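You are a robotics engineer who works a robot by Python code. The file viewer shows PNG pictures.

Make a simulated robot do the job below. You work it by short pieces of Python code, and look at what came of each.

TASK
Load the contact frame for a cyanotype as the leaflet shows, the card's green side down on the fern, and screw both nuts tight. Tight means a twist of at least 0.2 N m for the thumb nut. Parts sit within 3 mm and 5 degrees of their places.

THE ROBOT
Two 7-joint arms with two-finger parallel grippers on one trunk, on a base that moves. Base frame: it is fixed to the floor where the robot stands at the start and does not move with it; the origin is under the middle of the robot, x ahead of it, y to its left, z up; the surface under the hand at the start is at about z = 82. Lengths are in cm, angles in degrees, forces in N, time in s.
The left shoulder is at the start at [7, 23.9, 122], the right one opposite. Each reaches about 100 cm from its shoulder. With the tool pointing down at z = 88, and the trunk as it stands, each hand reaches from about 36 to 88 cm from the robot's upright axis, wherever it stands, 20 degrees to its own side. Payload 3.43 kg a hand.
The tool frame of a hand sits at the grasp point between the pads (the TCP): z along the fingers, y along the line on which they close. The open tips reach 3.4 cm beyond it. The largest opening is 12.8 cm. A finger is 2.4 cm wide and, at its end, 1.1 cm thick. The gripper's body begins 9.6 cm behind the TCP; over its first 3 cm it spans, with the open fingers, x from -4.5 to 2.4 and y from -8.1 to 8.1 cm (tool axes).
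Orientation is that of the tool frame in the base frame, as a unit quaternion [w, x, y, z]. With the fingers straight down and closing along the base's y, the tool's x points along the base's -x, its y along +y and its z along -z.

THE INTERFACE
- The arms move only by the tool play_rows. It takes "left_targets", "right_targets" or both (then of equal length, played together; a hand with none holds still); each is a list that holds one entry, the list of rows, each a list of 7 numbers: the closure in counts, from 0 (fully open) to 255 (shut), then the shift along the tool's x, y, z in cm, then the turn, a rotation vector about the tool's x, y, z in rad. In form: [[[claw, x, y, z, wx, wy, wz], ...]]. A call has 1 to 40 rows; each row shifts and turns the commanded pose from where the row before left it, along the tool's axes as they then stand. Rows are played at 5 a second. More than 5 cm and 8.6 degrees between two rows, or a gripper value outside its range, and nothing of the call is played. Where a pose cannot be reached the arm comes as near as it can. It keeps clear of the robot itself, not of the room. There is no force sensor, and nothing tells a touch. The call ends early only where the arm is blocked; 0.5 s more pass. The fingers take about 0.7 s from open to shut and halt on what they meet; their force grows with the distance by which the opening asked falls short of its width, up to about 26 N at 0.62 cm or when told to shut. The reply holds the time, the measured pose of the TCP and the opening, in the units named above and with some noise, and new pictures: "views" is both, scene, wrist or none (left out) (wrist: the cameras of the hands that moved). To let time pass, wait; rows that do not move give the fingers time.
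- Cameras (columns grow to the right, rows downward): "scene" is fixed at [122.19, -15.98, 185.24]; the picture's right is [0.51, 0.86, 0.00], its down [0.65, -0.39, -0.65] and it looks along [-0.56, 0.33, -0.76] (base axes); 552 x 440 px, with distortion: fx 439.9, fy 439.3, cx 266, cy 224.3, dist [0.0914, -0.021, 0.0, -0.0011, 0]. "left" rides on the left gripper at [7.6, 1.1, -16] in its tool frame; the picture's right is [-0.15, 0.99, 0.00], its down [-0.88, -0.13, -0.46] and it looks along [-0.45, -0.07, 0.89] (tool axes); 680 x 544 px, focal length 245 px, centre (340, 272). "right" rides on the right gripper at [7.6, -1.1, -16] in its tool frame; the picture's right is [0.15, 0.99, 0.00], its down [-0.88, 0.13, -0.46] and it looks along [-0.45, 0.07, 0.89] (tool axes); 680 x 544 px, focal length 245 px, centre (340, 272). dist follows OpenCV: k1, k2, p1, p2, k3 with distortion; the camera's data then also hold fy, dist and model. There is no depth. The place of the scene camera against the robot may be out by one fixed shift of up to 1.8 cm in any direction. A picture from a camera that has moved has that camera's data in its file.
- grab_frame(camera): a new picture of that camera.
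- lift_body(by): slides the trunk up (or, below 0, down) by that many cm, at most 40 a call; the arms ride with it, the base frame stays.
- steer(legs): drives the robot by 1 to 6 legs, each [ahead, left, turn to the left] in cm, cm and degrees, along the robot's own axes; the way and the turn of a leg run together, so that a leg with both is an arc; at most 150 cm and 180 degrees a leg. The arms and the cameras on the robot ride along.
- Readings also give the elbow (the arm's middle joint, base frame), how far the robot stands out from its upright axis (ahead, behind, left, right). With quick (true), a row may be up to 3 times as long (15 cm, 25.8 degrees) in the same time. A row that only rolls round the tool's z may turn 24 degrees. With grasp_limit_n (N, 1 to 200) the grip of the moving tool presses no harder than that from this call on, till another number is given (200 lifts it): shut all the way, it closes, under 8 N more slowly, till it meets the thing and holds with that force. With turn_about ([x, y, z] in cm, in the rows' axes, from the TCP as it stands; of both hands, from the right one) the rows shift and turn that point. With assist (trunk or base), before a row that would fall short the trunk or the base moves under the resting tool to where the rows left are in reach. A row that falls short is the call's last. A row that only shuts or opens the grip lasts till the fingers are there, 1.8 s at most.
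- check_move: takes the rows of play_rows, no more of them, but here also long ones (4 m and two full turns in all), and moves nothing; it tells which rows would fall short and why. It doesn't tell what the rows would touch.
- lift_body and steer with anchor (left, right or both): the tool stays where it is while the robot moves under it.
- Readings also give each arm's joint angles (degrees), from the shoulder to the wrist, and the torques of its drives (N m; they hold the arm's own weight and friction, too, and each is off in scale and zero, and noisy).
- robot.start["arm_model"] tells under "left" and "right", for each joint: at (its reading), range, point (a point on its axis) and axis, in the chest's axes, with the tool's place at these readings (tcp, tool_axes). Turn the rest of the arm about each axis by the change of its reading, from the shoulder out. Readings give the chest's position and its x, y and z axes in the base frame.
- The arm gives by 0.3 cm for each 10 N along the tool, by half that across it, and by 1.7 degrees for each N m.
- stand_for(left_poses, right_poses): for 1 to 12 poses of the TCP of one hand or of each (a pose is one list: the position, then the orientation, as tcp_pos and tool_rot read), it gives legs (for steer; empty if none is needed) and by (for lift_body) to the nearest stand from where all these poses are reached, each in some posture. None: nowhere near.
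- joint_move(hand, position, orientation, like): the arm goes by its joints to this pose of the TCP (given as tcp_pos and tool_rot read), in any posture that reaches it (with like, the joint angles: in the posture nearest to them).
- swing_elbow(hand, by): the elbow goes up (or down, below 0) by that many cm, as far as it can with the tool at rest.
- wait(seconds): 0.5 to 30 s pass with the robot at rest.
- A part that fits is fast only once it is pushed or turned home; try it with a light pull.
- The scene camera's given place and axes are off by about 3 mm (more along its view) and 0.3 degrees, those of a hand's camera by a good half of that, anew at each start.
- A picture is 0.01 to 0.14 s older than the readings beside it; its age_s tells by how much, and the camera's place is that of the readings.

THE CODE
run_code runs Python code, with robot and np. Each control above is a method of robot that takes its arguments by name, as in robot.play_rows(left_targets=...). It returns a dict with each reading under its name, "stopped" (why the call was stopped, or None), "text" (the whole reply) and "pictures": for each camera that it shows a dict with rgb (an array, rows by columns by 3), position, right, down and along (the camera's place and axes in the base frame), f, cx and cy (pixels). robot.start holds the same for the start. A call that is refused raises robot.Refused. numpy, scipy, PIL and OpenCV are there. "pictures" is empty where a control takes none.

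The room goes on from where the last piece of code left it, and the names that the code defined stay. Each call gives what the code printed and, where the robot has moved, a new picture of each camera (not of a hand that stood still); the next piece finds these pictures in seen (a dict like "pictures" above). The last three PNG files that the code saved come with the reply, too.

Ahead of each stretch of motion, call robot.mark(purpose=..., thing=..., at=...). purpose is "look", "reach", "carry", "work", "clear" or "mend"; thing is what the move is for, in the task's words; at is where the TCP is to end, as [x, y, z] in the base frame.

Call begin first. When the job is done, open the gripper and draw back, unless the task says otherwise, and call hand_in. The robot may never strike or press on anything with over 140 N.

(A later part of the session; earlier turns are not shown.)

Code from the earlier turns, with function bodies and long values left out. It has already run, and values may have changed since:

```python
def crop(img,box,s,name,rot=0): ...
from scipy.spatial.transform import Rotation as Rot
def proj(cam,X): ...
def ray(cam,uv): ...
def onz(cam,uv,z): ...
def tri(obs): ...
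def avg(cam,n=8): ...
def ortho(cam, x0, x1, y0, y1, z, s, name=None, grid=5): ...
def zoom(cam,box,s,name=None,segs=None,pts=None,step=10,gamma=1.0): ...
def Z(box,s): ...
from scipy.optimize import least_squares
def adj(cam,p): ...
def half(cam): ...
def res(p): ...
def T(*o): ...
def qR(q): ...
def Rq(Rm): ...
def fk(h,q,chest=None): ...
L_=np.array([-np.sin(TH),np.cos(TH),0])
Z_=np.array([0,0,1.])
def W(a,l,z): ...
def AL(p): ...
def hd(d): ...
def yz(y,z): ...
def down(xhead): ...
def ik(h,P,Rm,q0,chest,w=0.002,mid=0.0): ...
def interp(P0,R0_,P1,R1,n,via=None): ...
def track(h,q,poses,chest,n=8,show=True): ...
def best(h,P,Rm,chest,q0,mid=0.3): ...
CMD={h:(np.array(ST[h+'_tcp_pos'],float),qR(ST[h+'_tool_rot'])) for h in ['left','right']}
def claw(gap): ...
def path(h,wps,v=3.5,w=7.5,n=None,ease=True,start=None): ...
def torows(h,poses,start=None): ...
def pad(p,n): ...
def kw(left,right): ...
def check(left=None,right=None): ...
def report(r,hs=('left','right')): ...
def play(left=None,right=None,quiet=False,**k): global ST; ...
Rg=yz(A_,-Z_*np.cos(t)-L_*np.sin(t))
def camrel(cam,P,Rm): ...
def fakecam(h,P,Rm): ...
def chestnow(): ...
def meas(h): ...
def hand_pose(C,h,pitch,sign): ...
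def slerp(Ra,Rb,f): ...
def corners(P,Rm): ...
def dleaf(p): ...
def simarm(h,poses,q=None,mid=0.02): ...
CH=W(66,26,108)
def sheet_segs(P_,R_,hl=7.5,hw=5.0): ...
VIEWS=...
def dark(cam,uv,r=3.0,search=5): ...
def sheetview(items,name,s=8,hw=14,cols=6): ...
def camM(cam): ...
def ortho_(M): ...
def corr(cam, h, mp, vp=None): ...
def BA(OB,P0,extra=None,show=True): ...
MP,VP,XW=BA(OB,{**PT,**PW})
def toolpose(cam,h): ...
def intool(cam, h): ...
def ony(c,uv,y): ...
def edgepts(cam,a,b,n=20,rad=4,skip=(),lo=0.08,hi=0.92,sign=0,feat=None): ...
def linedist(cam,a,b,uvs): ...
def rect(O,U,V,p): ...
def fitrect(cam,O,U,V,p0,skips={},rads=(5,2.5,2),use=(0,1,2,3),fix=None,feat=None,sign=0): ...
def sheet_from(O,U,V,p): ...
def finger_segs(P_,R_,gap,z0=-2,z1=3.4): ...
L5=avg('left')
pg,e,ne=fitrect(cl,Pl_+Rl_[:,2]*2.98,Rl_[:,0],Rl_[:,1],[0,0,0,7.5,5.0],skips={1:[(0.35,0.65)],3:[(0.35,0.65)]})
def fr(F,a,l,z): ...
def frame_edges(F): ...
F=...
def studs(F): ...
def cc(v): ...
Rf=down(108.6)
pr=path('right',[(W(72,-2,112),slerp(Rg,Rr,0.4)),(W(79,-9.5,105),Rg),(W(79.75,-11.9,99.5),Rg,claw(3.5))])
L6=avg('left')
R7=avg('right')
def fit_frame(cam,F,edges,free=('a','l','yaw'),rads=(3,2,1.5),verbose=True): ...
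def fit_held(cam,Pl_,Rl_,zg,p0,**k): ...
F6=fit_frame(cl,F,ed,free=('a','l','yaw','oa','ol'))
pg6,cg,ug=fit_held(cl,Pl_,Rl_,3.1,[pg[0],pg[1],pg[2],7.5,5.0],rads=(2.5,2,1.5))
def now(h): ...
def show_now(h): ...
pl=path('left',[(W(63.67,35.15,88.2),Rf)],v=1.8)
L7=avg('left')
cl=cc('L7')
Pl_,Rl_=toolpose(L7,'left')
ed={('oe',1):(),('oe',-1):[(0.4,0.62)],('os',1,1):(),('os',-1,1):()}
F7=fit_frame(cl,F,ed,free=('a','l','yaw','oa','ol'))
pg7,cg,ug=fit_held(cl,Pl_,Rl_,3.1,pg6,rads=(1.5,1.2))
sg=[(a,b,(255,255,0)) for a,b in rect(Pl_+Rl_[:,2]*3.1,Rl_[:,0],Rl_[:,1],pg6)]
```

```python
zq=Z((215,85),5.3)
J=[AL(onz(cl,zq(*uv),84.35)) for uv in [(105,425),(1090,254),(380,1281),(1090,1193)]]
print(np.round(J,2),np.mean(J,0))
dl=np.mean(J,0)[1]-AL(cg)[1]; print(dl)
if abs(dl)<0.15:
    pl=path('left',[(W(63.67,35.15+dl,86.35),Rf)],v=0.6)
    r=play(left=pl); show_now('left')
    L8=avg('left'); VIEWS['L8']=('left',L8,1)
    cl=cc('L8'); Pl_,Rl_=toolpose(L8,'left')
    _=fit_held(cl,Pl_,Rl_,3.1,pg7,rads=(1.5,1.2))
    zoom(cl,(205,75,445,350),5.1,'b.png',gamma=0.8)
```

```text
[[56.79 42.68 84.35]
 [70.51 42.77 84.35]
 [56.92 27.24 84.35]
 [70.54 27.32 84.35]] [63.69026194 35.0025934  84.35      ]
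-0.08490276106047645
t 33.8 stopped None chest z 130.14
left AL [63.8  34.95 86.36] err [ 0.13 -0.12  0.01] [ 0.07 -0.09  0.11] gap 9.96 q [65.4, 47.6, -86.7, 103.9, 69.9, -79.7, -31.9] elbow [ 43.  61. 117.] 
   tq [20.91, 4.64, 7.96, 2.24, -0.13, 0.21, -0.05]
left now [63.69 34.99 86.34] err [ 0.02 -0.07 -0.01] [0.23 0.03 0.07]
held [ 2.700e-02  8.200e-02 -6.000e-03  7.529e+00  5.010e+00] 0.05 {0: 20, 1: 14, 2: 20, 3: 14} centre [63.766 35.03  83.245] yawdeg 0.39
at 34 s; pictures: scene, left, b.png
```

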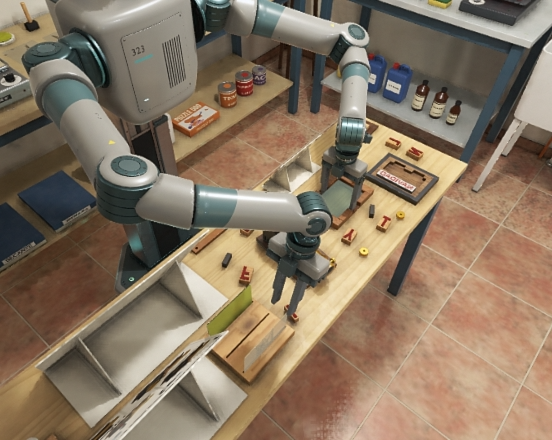

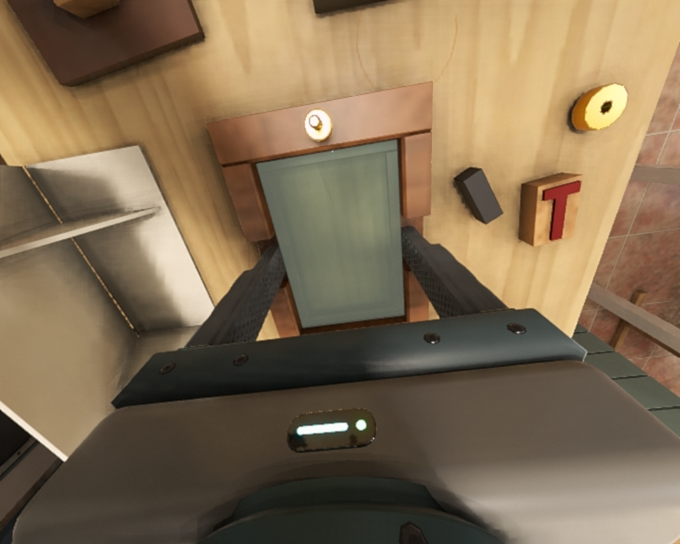

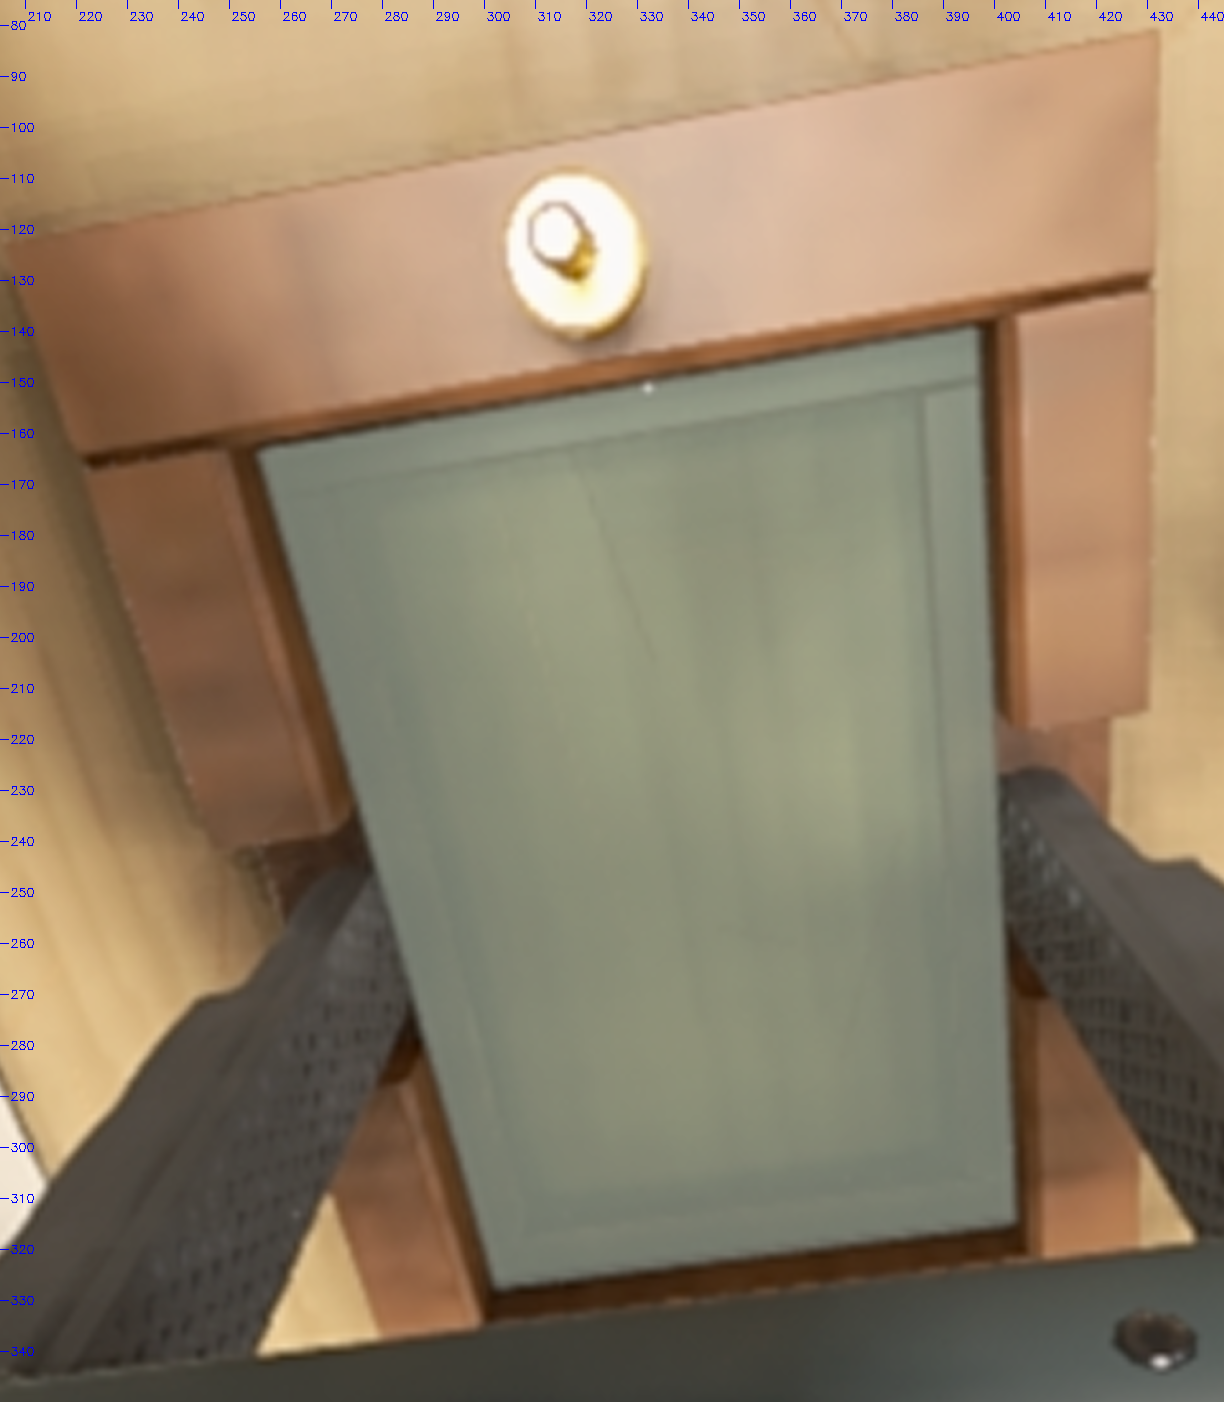

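```python
robot.mark(purpose='clear',thing='glass',at=W(63.67,35.1,92).round(1).tolist())
P_,R_=CMD['left']
r=play(left=[(P_,R_,claw(11.0))])
L9=avg('left'); VIEWS['L9']=('left',L9,1)
cl=cc('L9'); Pl_,Rl_=toolpose(L9,'left')
_=fit_held(cl,Pl_,Rl_,3.1,[0.15,0.08,-.005,7.38,4.92],rads=(3,1.5,1.2))
zoom(cl,(205,75,445,350),5.1,'b.png',gamma=0.8)
cr=cc('R7')
sg=[(W(80.08,-11.3,92.4),W(80.08,-26.3,92.4)),(W(79.6,-11.3,84.3),W(79.6,-26.3,84.3))]
zoom(cr,(260,130,420,330),6,'a.png',segs=sg+finger_segs(*toolpose(R7,'right'),3.52))
```

```text
t 34.3 stopped None chest z 130.14
left AL [63.83 34.94 86.34] err [ 0.16 -0.13 -0.01] [0.   0.   0.11] gap 10.99 q [65.4, 47.5, -86.6, 103.8, 70.0, -79.7, -32.0] elbow [ 43.  61. 117.] 
   tq [20.56, 4.71, 7.8, 2.23, 0.0, 0.14, -0.08]
held [ 1.250e-01  7.200e-02 -5.000e-03  7.445e+00  4.961e+00] 0.06 {0: 20, 1: 14, 2: 20, 3: 14} centre [63.792 35.13  83.222] yawdeg 0.36
at 34 s; pictures: scene, left, b.png, a.png
```

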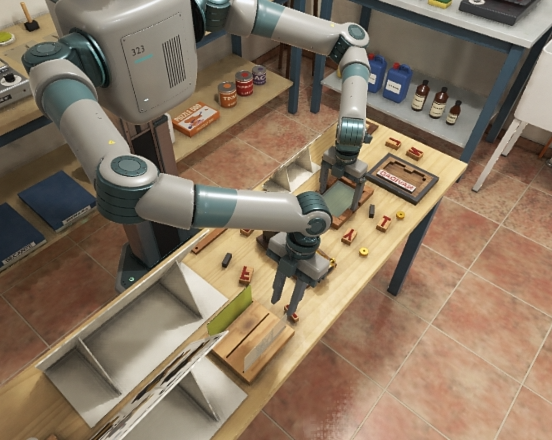

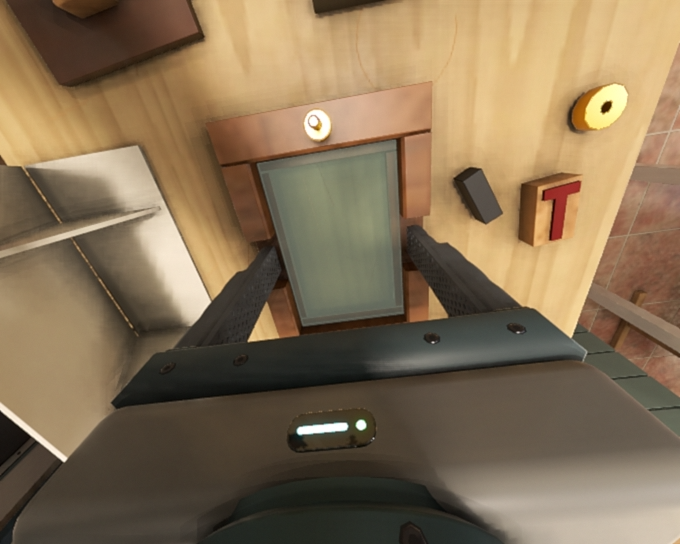

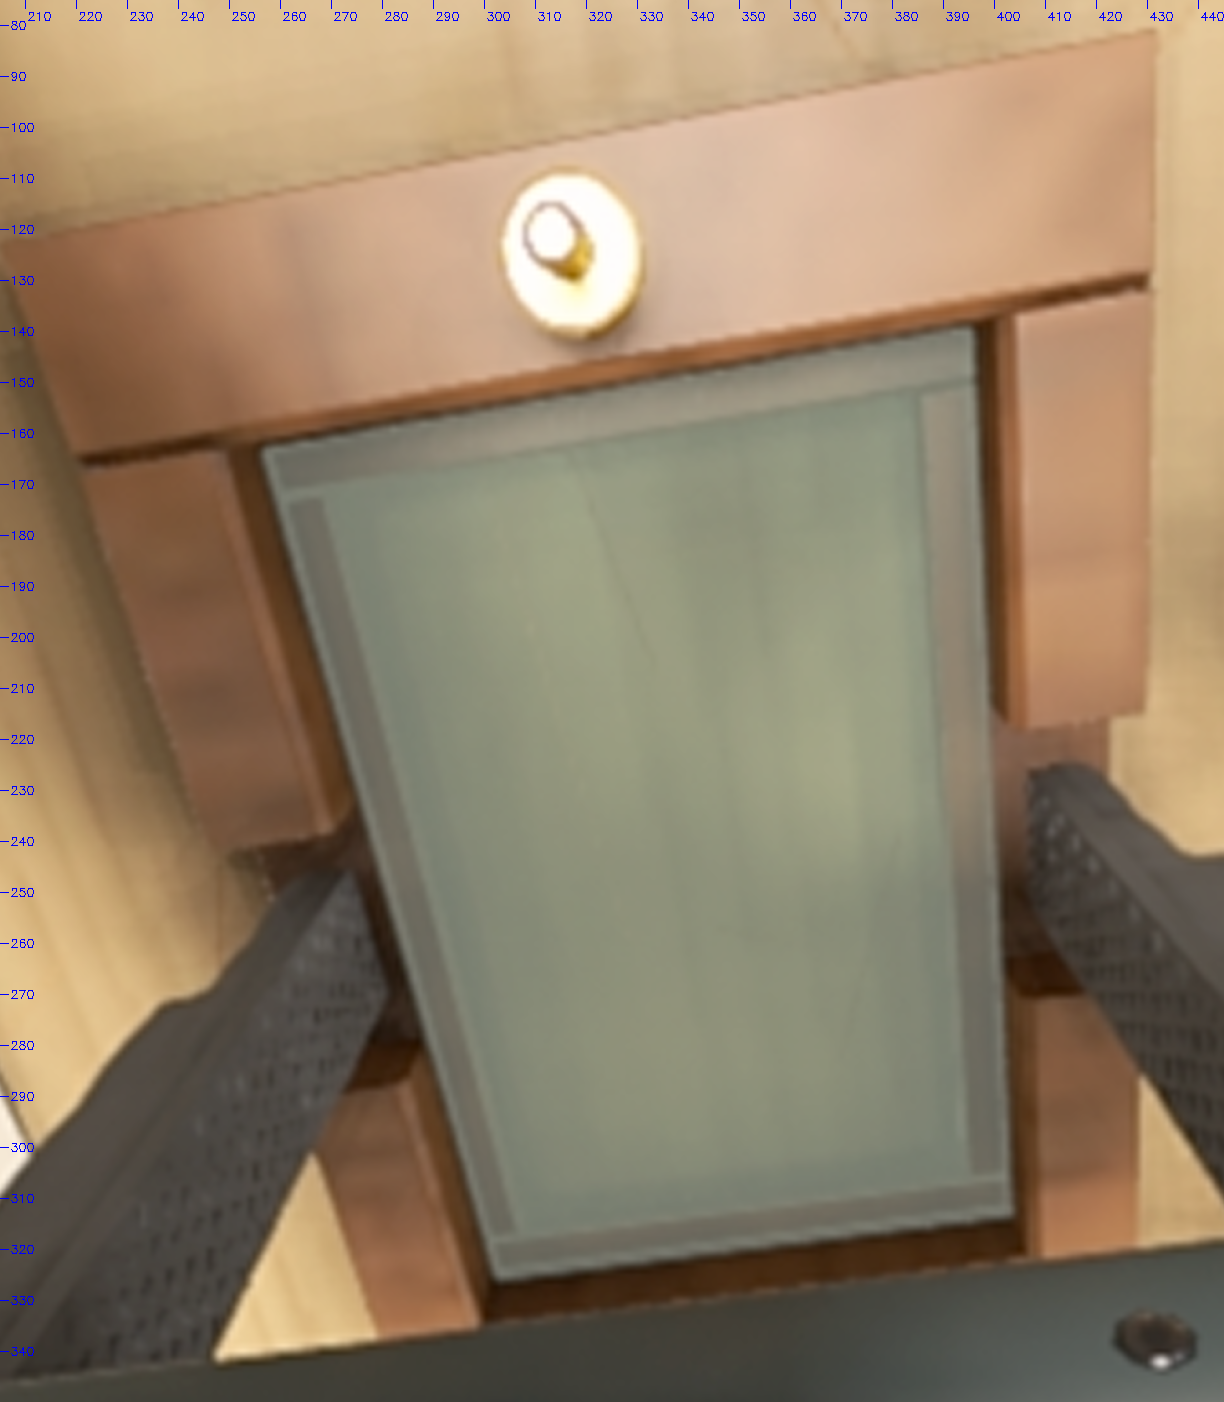

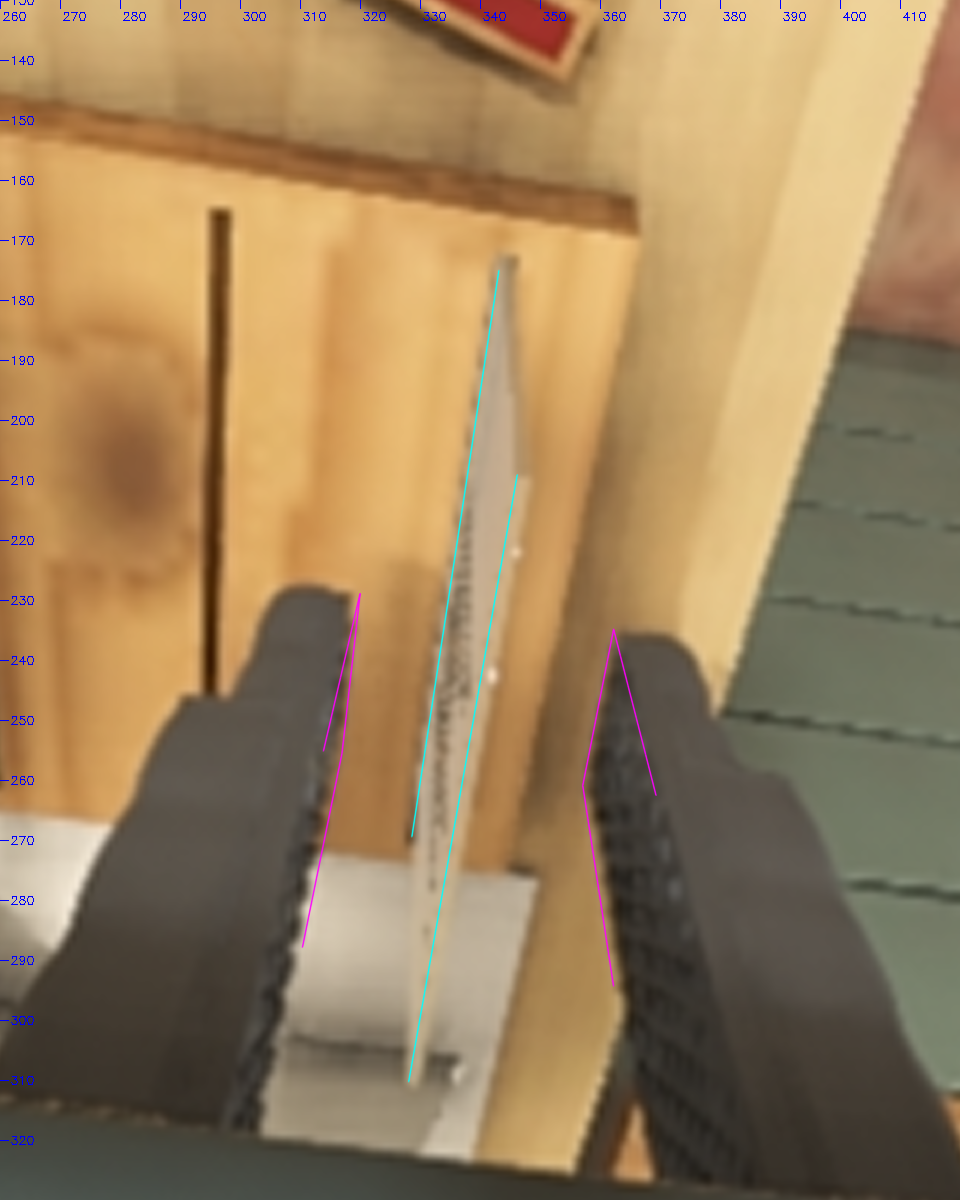

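```python
show_now('right')
robot.mark(purpose='reach',thing='fern',at=W(79.8,-13.8,92.8).round(1).tolist())
Pg=W(79.9,-13.75,92.75)
pr=path('right',[(Pg,Rg,claw(2.2))],v=2.5)
pl=path('left',[(W(63.67,35.1,92),Rf,claw(11.2))],n=len(pr))
pr+=[(Pg,Rg,255)]
r=play(left=pl,right=pr); show_now('right')
Pm_,Rm_=now('right')
SH={'c':Rm_.T@(W(AL(Pm_)[0],-18.95,87.5)-Pm_),'u':Rg.T@L_,'v':Rg.T@Z_}; SH['c'][1]=0; print(SH['c'])
R8=avg('right',4); zoom(corr(R8,'right',MP['right']),(260,130,420,330),6,'a.png',segs=sheet_segs(Pm_,Rm_))
```

```text
right now [ 79.74 -11.82  99.53] err [-0.01  0.08  0.03] [-0.06 -0.16  0.17]
t 36.0 stopped None chest z 131.14
left AL [63.67 35.06 91.97] err [-0.   -0.04 -0.03] [0.   0.   0.11] gap 11.25 q [68.7, 49.0, -84.6, 107.2, 73.3, -83.8, -31.2] elbow [ 43.  62. 120.] 
   tq [20.73, 3.99, 7.89, 1.85, -0.06, 0.12, -0.04]
right AL [ 79.9  -13.87  92.88] err [-0.   -0.12  0.13] [-0.29  0.2   0.02] gap 0.16 q [85.8, 20.8, -108.2, 67.4, -96.6, 81.5, -41.1] elbow [ 55. -28. 127.] 
   tq [28.92, -0.39, 7.42, -0.89, -0.29, 0.15, -0.08]
right now [ 79.78 -13.69  92.89] err [-0.12  0.06  0.14] [-0.18  0.28  0.14]
[-3.66088312  0.          6.57831401]
at 36 s; pictures: scene, right, left, a.png
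```

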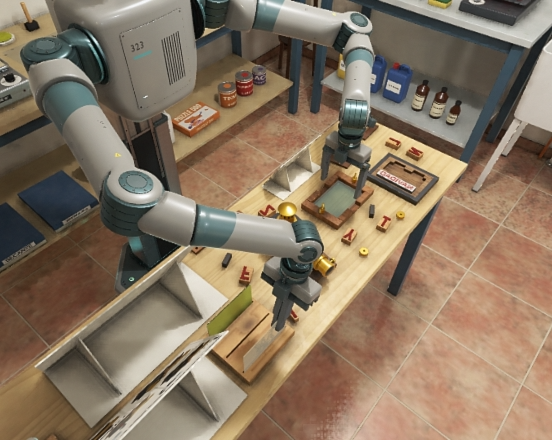

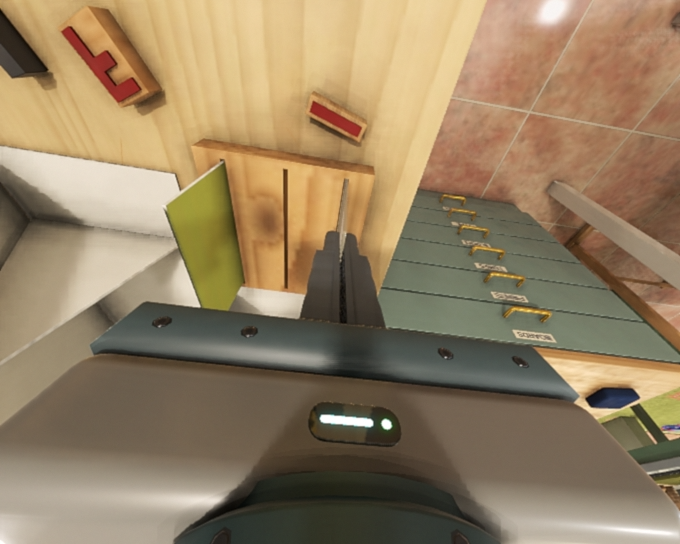

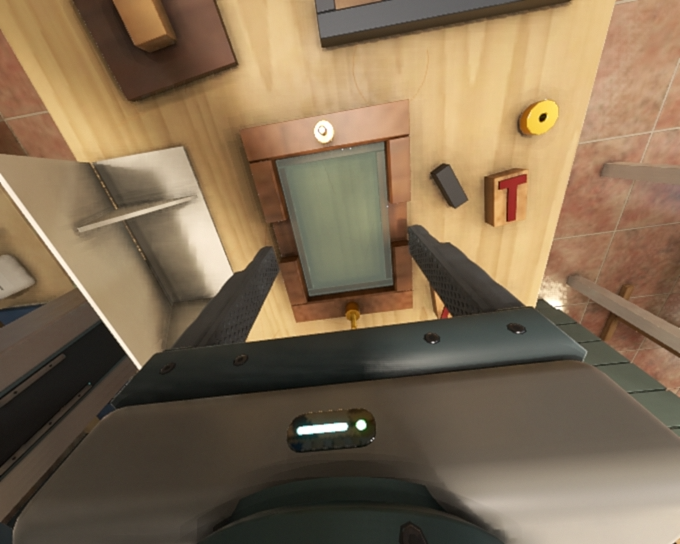

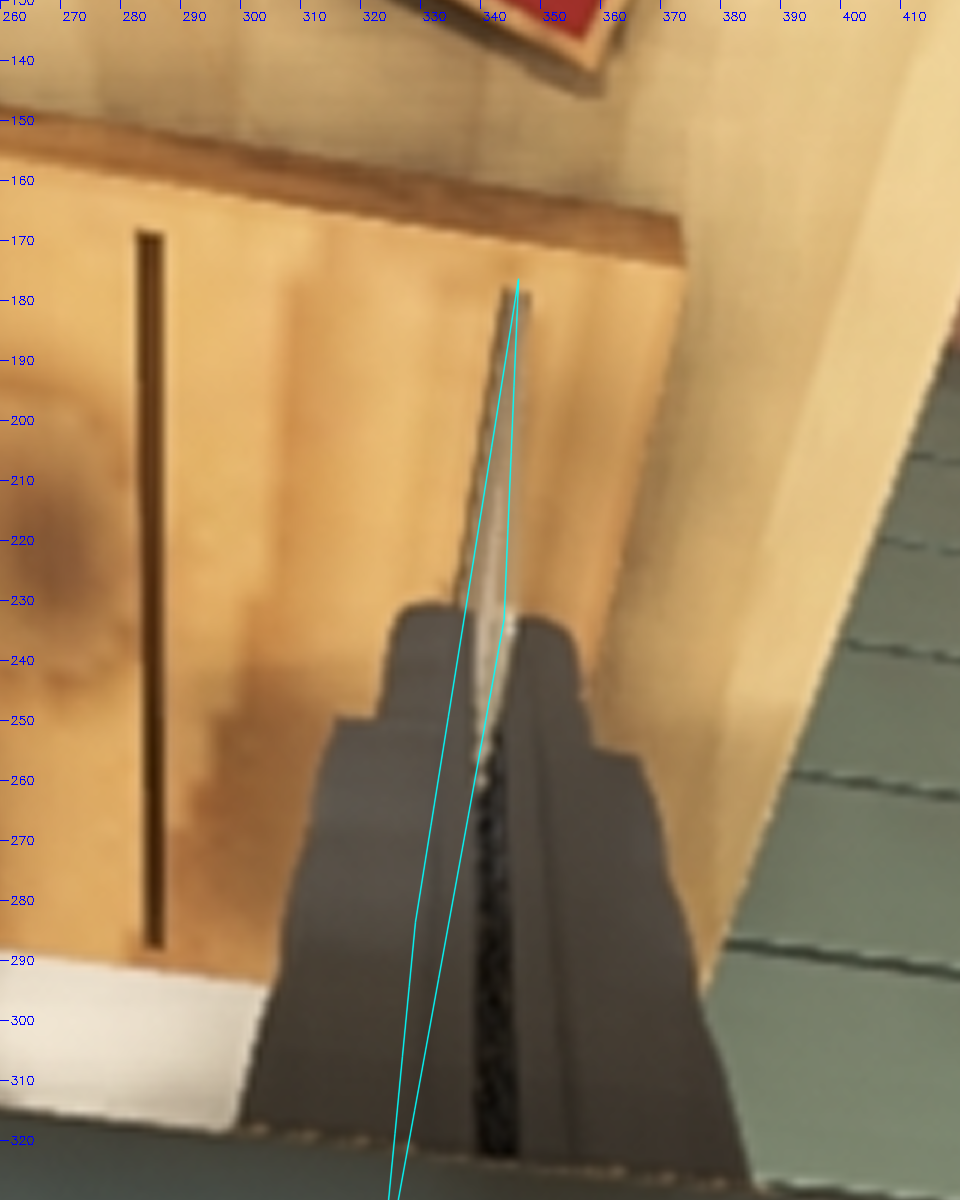

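```python
def plan_handover(a0):
    Pr,Rr,Rl,n=hand_pose(CH,90,40,-1)
    Pg=CMD['right'][0]
    p1=path('right',[(Pg+Z_*3.5,Rg)],v=1.2,ease=False)
    p2=path('right',[(W(a0,-12.3,103),Rg),(W(min(a0,75),-3,111),slerp(Rg,Rr,0.25)),(Pr,Rr)],start=p1[-1][:2])
    pr=p1+p2
    Ppre=CH+n*(3.4+4)
    pl=path('left',[(W(64,40,108),slerp(Rf,Rl,0.35),claw(12)),(Ppre+n*7,Rl,claw(12.4)),(Ppre,Rl)],n=len(pr))
    print(len(pr),len(pl),simarm('right',pr),simarm('left',pl))
    for (P_,R_,g),(Q_,T_,gg) in zip(pr,pad(pl,len(pr))):
        sp=np.array([P_+R_@(SH['c']+a*7.5*SH['u']+b*5*SH['v']) for a in np.linspace(-1,1,9) for b in np.linspace(-1,1,7)])
        fp=np.array([Q_+T_@np.array([x,y,z]) for x in(-1.2,1.2) for y in (-7.5,-6,6,7.5) for z in (3.4,0,-5,-10)])
        d=np.linalg.norm(sp[:,None]-fp[None],axis=2).min()
        dl=min(dleaf(x) for x in sp); dlan=np.linalg.norm(sp-W(62,10.4,96),axis=1).min()
        print(AL(P_).round(0),AL(Q_).round(0),'fingers',round(d,1),'leaflets',round(dl,1),'lantern',round(dlan,1),'low',round(sp[:,2].min(),1))
    check(left=pl,right=pr)
    return pl,pr,Pr,Rr,Rl,n
pl,pr,Pr,Rr,Rl,n=plan_handover(79.8)
```

```text
23 23 (array([  86.58525654,   22.95072917,  -91.36225798,  106.41116508,
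       -108.07006362,   39.86804799,  108.70132332]), array([ 54.913238  , -30.09226434, 128.57528263]), np.float64(17.01085358470881), np.float64(0.0005692505470379332)) (array([ 80.49739327,  50.75796418, -74.12085624,  89.52041219,
       121.50633176, -84.36092419,   5.07665267]), array([ 44.00033828,  62.7460567 , 127.22686182]), np.float64(51.17006145479303), np.float64(5.569212349583165e-05))
[ 80. -14.  94.] [64. 36. 93.] fingers 46.9 leaflets 8.5 lantern 28.4 low 83.5
[ 80. -14.  95.] [64. 37. 96.] fingers 48.1 leaflets 8.0 lantern 28.3 low 84.7
[ 80. -14.  96.] [64. 38. 98.] fingers 49.2 leaflets 7.5 lantern 28.3 low 85.8
[ 80. -14.  98.] [ 64.  38. 100.] fingers 49.9 leaflets 6.6 lantern 28.1 low 87.9
[ 80. -13. 102.] [ 64.  39. 102.] fingers 50.0 leaflets 5.6 lantern 27.5 low 91.2
[ 80. -12. 104.] [ 64.  39. 104.] fingers 49.4 leaflets 5.3 lantern 26.3 low 93.5
[ 79. -10. 107.] [ 64.  40. 105.] fingers 47.2 leaflets 7.0 lantern 23.8 low 95.3
[ 77.  -7. 109.] [ 64.  40. 107.] fingers 44.2 leaflets 10.6 lantern 21.0 low 97.0
[ 76.  -5. 111.] [ 64.  40. 108.] fingers 41.1 leaflets 12.5 lantern 18.5 low 98.0
[ 75.  -2. 111.] [ 64.  40. 110.] fingers 38.0 leaflets 10.3 lantern 16.8 low 98.1
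[ 74.  -0. 111.] [ 65.  40. 111.] fingers 35.2 leaflets 9.2 lantern 14.8 low 98.1
[ 73.   2. 111.] [ 65.  39. 113.] fingers 32.4 leaflets 9.6 lantern 12.3 low 98.1
[ 72.   3. 112.] [ 66.  39. 114.] fingers 29.7 leaflets 11.3 lantern 9.4 low 98.2
[ 72.   5. 112.] [ 67.  38. 115.] fingers 27.2 leaflets 13.9 lantern 6.3 low 98.4
[ 71.   7. 112.] [ 67.  38. 117.] fingers 24.8 leaflets 17.0 lantern 3.8 low 98.7
[ 70.   9. 112.] [ 68.  37. 118.] fingers 22.6 leaflets 20.2 lantern 3.7 low 99.1
[ 70.  11. 112.] [ 68.  36. 118.] fingers 20.4 leaflets 23.6 lantern 6.4 low 99.6
[ 69.  13. 112.] [ 69.  36. 119.] fingers 18.2 leaflets 26.9 lantern 9.6 low 100.2
[ 69.  14. 112.] [ 69.  35. 119.] fingers 16.1 leaflets 29.9 lantern 12.5 low 100.9
[ 68.  16. 112.] [ 69.  34. 118.] fingers 13.4 leaflets 32.2 lantern 15.0 low 101.6
[ 68.  18. 112.] [ 68.  33. 117.] fingers 9.9 leaflets 33.9 lantern 17.2 low 102.4
[ 68.  19. 112.] [ 68.  31. 115.] fingers 5.9 leaflets 35.1 lantern 18.9 low 103.3
[ 68.  20. 112.] [ 68.  31. 114.] fingers 4.2 leaflets 35.6 lantern 19.5 low 103.6
every row is in reach
at 36 s; pictures: scene
```

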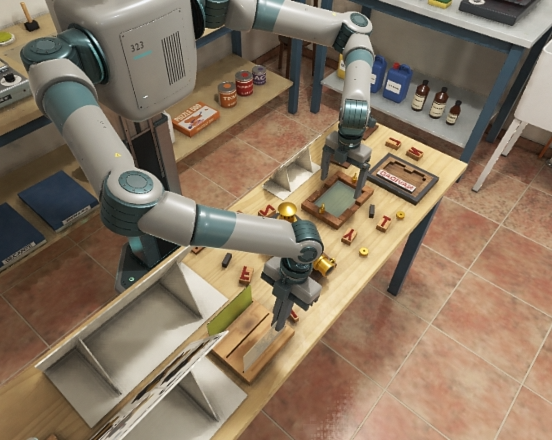

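```python
def plan_handover(a0,show=True):
    Pr,Rr,Rl,n=hand_pose(CH,90,40,-1)
    Pg=CMD['right'][0]
    p1=path('right',[(Pg+Z_*3.5,Rg)],v=1.2,ease=False)
    p2=path('right',[(W(a0,-12.3,103),Rg),(W(min(a0+3,77),-3,113),slerp(Rg,Rr,0.22)),(W(73.5,10,116),slerp(Rg,Rr,0.62)),(Pr,Rr)],start=p1[-1][:2],w=8)
    pr=p1+p2
    Ppre=CH+n*(3.4+4)
    pl=path('left',[(W(64.5,40,107),slerp(Rf,Rl,0.4),claw(12)),(Ppre+n*4+L_*2,slerp(Rf,Rl,0.9),claw(12.4)),(Ppre,Rl)],n=len(pr))
    print(len(pr),len(pl),simarm('right',pr),simarm('left',pl)); D=[]
    for (P_,R_,g),(Q_,T_,gg) in zip(pr,pad(pl,len(pr))):
        sp=np.array([P_+R_@(SH['c']+a*7.5*SH['u']+b*5*SH['v']) for a in np.linspace(-1,1,9) for b in np.linspace(-1,1,7)])
        fp=np.array([Q_+T_@np.array([x,y,z]) for x in(-1.2,1.2) for y in (-7.5,-6,6,7.5) for z in (3.4,0,-5,-10)])
        D.append([np.linalg.norm(sp[:,None]-fp[None],axis=2).min(),min(dleaf(x) for x in sp),np.linalg.norm(sp-W(62,10.4,96),axis=1).min()])
    print(np.round(np.array(D).T,0))
    check(left=pl,right=pr)
    return pl,pr,Pr,Rr,Rl,n,np.array(D)
pl,pr,Pr,Rr,Rl,n,D=plan_handover(79.8)
if D[:,2].min()>7 and D[:,0].min()>3.5 and D[:,1].min()>4:
    robot.mark(purpose='carry',thing='fern',at=Pr.round(1).tolist())
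    r=play(left=pl,right=pr)
    La=avg('left'); Ra=avg('right',3)
    cl=corr(La,'left',MP['left']); Pm_,Rm_=toolpose(Ra,'right')
    O=Pm_+Rm_@SH['c']; U=Rm_@SH['u']; V=Rm_@SH['v']
    zoom(cl,(220,110,460,350),5,'a.png',segs=rect(O,U,V,[0,0,0,7.5,5]))
    zoom(cl,(220,110,460,350),5,'b.png')
```

```text
22 22 (array([  87.75787623,   22.91059671,  -92.89978882,  106.41102264,
       -107.84476592,   38.59149819,  109.35488005]), array([ 54.961568  , -30.06784904, 129.31969108]), np.float64(17.01085358470881), np.float64(0.0007654940507837174)) (array([ 80.17986116,  50.69984156, -73.61194757,  89.52043734,
       121.28173339, -84.58399496,   5.2134004 ]), array([ 44.0073045 ,  62.72131074, 127.08775095]), np.float64(51.164759029141585), np.float64(6.158110706032732e-05))
[[47. 48. 49. 50. 50. 49. 47. 44. 41. 38. 35. 31. 28. 26. 23. 20. 17. 14.
  11.  8.  5.  4.]
 [ 9.  8.  7.  7.  6.  5.  7. 11. 14. 12. 12. 12. 14. 17. 20. 23. 26. 30.
  33. 34. 35. 36.]
 [28. 28. 28. 28. 27. 26. 24. 22. 20. 19. 17. 14. 11.  8.  7.  8. 11. 14.
  16. 18. 19. 20.]]
every row is in reach
t 41.0 stopped None chest z 129.76
left AL [ 67.62  30.5  113.61] err [ 0.1  -0.01 -0.06] [-0.08  0.1  -0.08] gap 12.34 q [79.6, 50.5, -70.1, 90.4, 120.6, -86.6, 7.6] elbow [ 44.  63. 125.] 
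   tq [23.18, 2.94, 8.7, 1.12, 0.57, 0.46, 0.0]
right AL [ 67.83  19.99 112.38] err [-0.03 -0.07  0.15] [-0.16 -0.17 -0.1 ] gap 0.15 q [93.8, 23.2, -98.0, 107.8, -106.3, 34.7, 112.6] elbow [ 55. -30. 132.] 
   tq [26.58, -0.42, 10.66, -0.09, -0.24, -0.9, 0.09]
at 41 s; pictures: scene, right, left, a.png, b.png
```

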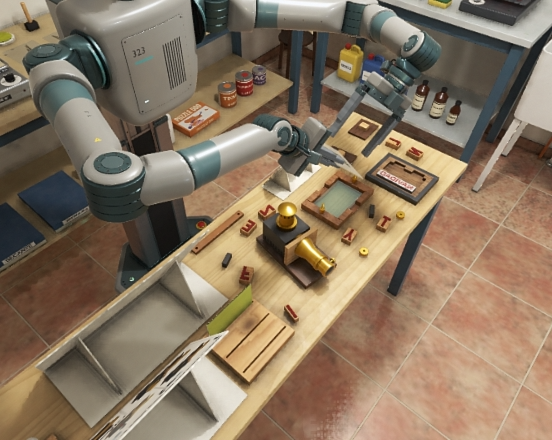

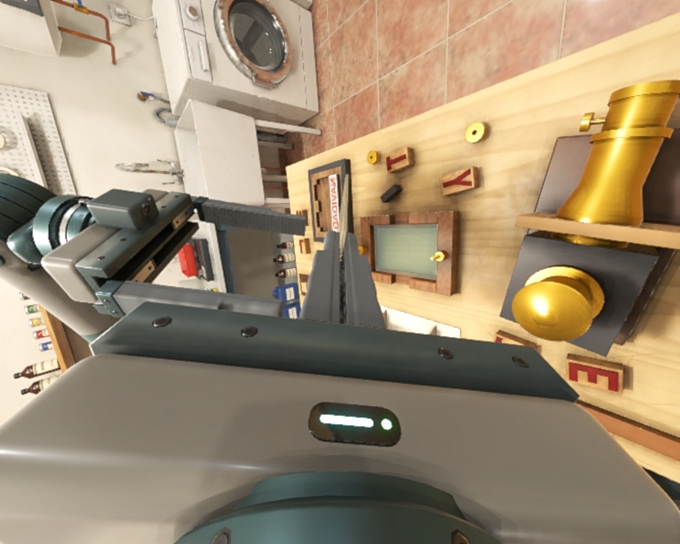

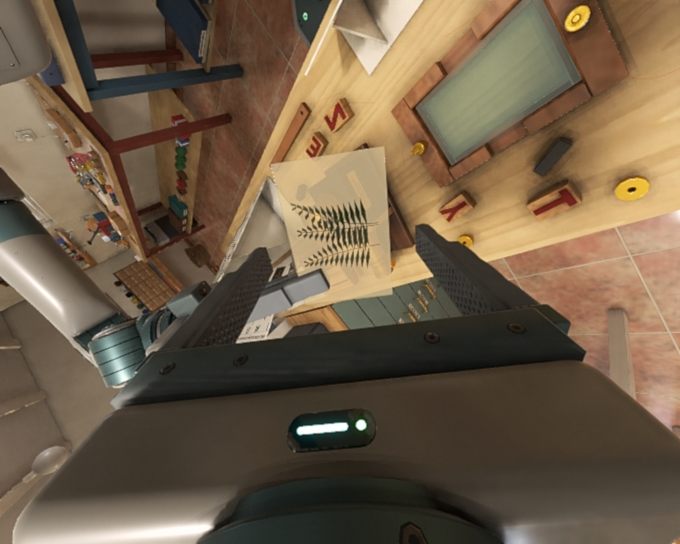

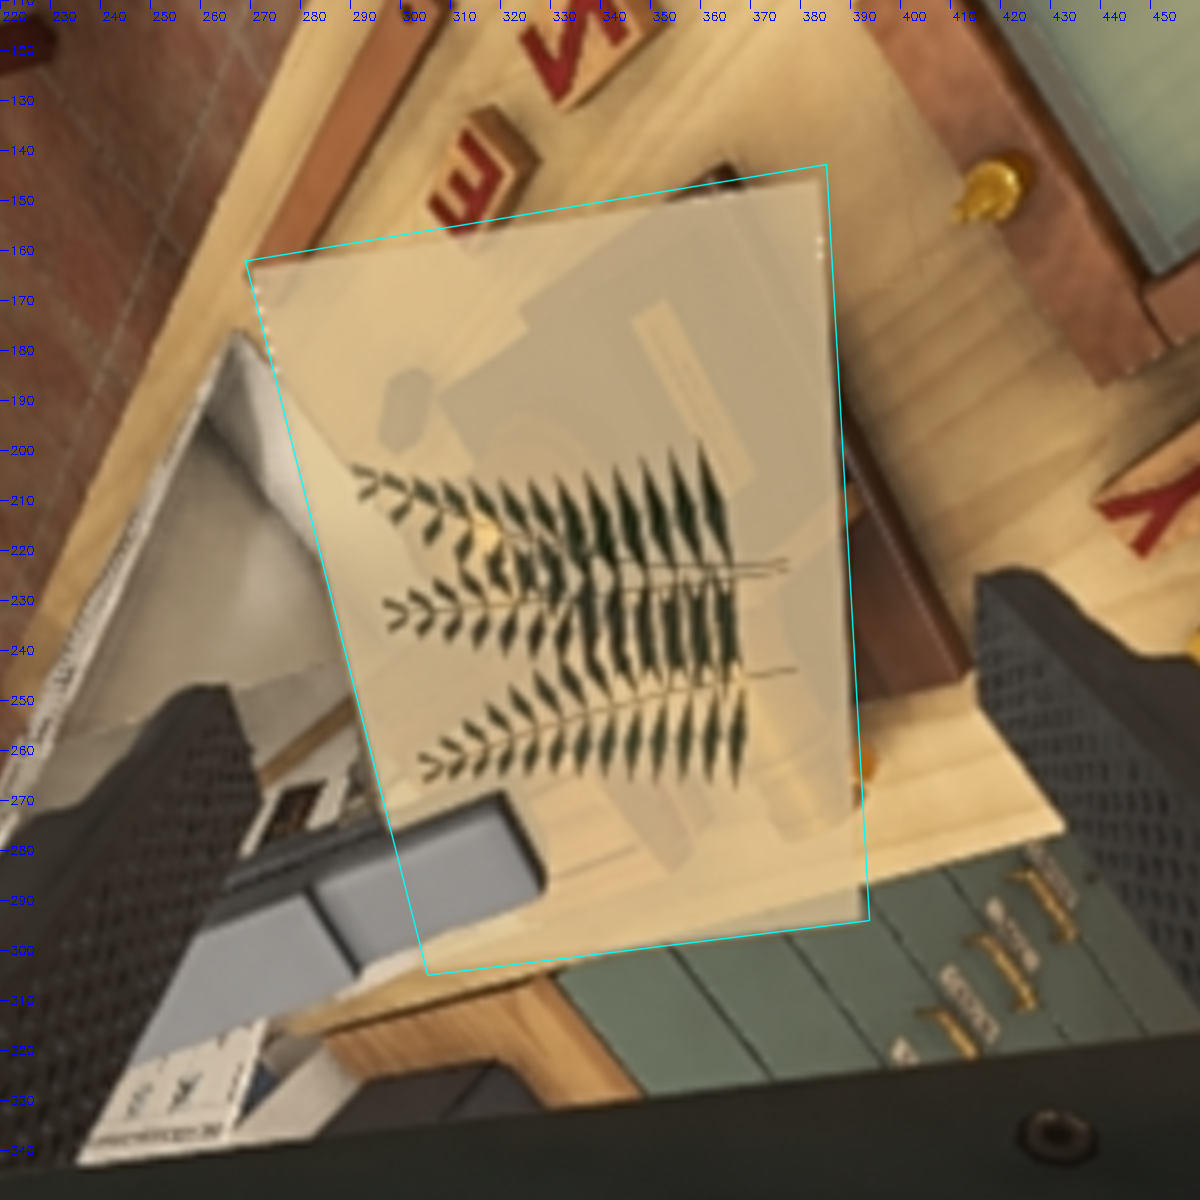

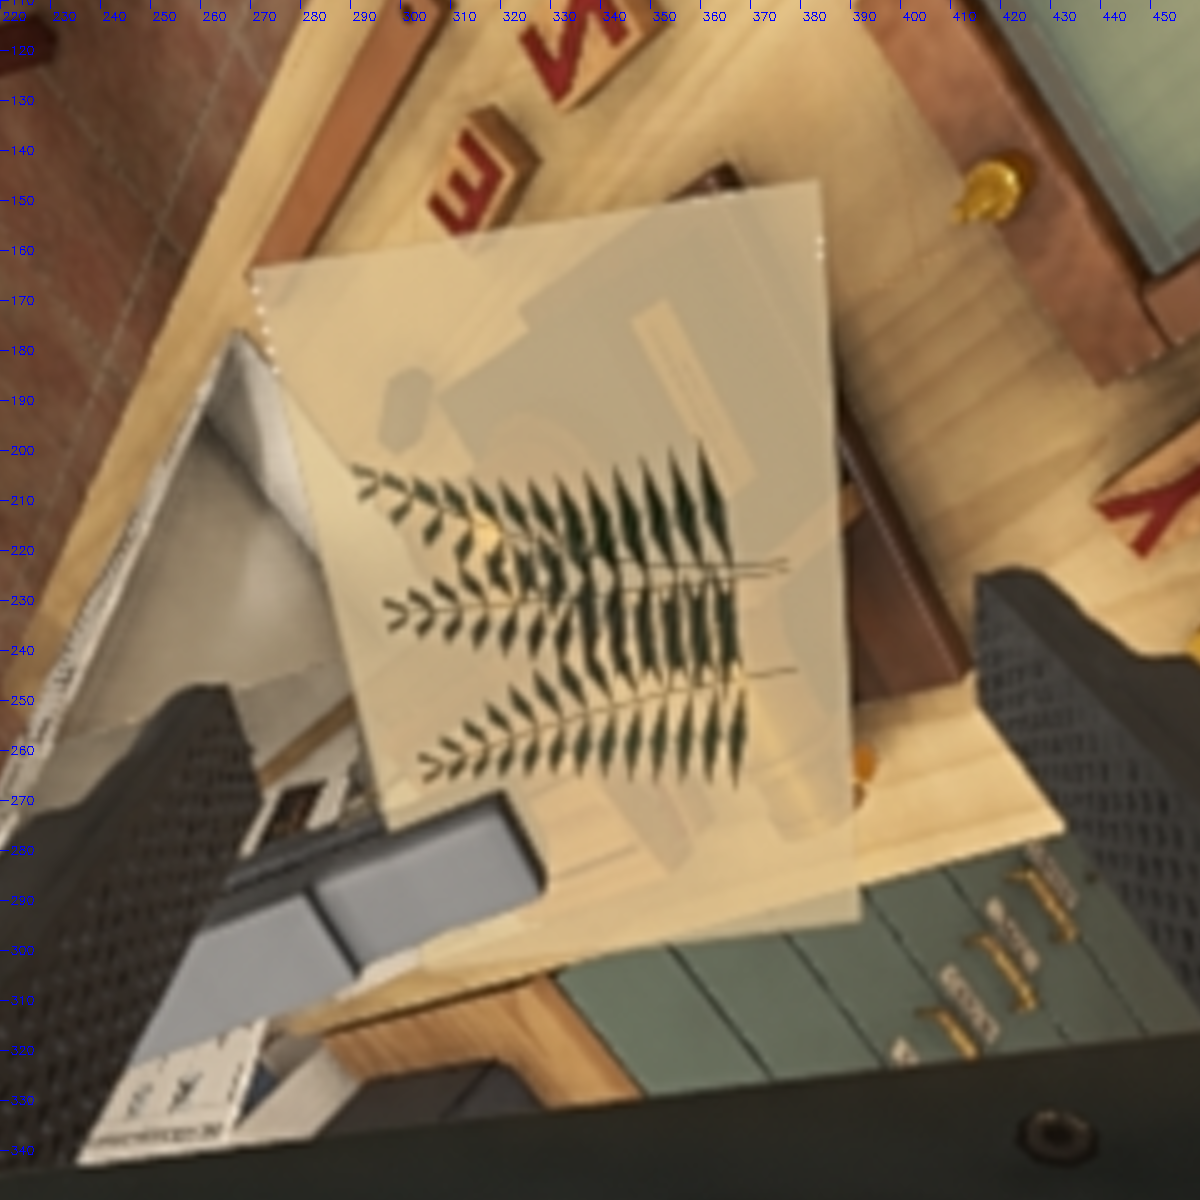

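```python
p,e,ne=fitrect(cl,O,U,V,[0.1,0.1,0,7.4,4.9],skips={3:[(0.6,1.0)]},rads=(3,2,1.5)); print(p.round(3),np.degrees(p[2]),e,ne)
def left_in(p,O,U,V,depth):
    Cs,us,vs=sheet_from(O,U,V,p)
    ns=np.cross(us,vs); ns*=np.sign(ns@n)
    xs=us*np.sign(us@CMD['left'][1][:,0]); Rlg=yz(np.cross(-ns,xs),-ns)
    Pn,Rn=now('left'); err=Pn-CMD['left'][0]
    # the left camera shows held things 0.08 too far along +x and +y
    Plg=Cs+ns*depth-0.05*Rlg[:,0]-0.08*Rlg[:,1]
    print('turn',np.degrees(Rot.from_matrix(Rlg@Rn.T).as_rotvec()).round(2),'move',(Rn.T@(Plg-Pn)).round(2),'err',(Rn.T@err).round(2))
    return Plg,Rlg,ns
Plg,Rlg,ns=left_in(p,O,U,V,2.92)
robot.mark(purpose='reach',thing='fern',at=Plg.round(1).tolist())
pl=path('left',[(Plg+ns*1.5,Rlg,claw(11.6)),(Plg,Rlg,claw(11.4))],v=1.8)
check(left=pl)
r=play(left=pl); show_now('left'); show_now('right')
Lb=avg('left'); Rb=avg('right')
cl=corr(Lb,'left',MP['left']); cr=corr(Rb,'right',MP['right']); Pl_,Rl_=toolpose(Lb,'left')
pf,_,_=fit_held(cl,Pl_,Rl_,2.92,[0,0,0,p[3],p[4]],rads=(3,2,1.5))
sg=rect(Pl_+Rl_[:,2]*2.92,Rl_[:,0],Rl_[:,1],pf)+finger_segs(Pl_,Rl_,r['left_finger_gap'])
zoom(cl,(220,110,460,350),5,'a.png',segs=sg)
zoom(cr,(270,160,400,330),7,'b.png',segs=sg)
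zoom(cr,(270,160,400,330),7,'c.png',gamma=0.8)
```

```text
[6.500e-02 7.600e-02 3.000e-03 7.394e+00 4.946e+00] 0.1768557301000942 0.14049976857443075 {0: 16, 1: 18, 2: 19, 3: 11}
turn [ 0.12 -0.3   0.02] move [-0.19 -0.23  4.17] err [ 0.09  0.07 -0.03]
every row is in reach
t 42.5 stopped None chest z 129.76
left AL [ 66.56  27.74 110.45] err [-0.09 -0.1  -0.17] [0.04 0.1  0.15] gap 11.36 q [76.7, 49.5, -70.8, 93.9, 118.0, -82.3, 9.4] elbow [ 44.  62. 124.] 
   tq [22.2, 3.68, 8.71, 1.13, 0.65, 0.39, -0.06]
left now [ 66.59  27.98 110.65] err [-0.06  0.14  0.03] [0.1  0.15 0.03]
right now [ 67.87  20.28 112.51] err [0.01 0.22 0.28] [-0.1  -0.1   0.04]
held [-3.900e-02 -3.000e-03  3.000e-03  7.374e+00  4.913e+00] 0.15 {0: 20, 1: 10, 2: 20, 3: 14} centre [ 66.026  26.179 108.418] yawdeg 59.56
at 43 s; pictures: scene, left, a.png, b.png, c.png
```

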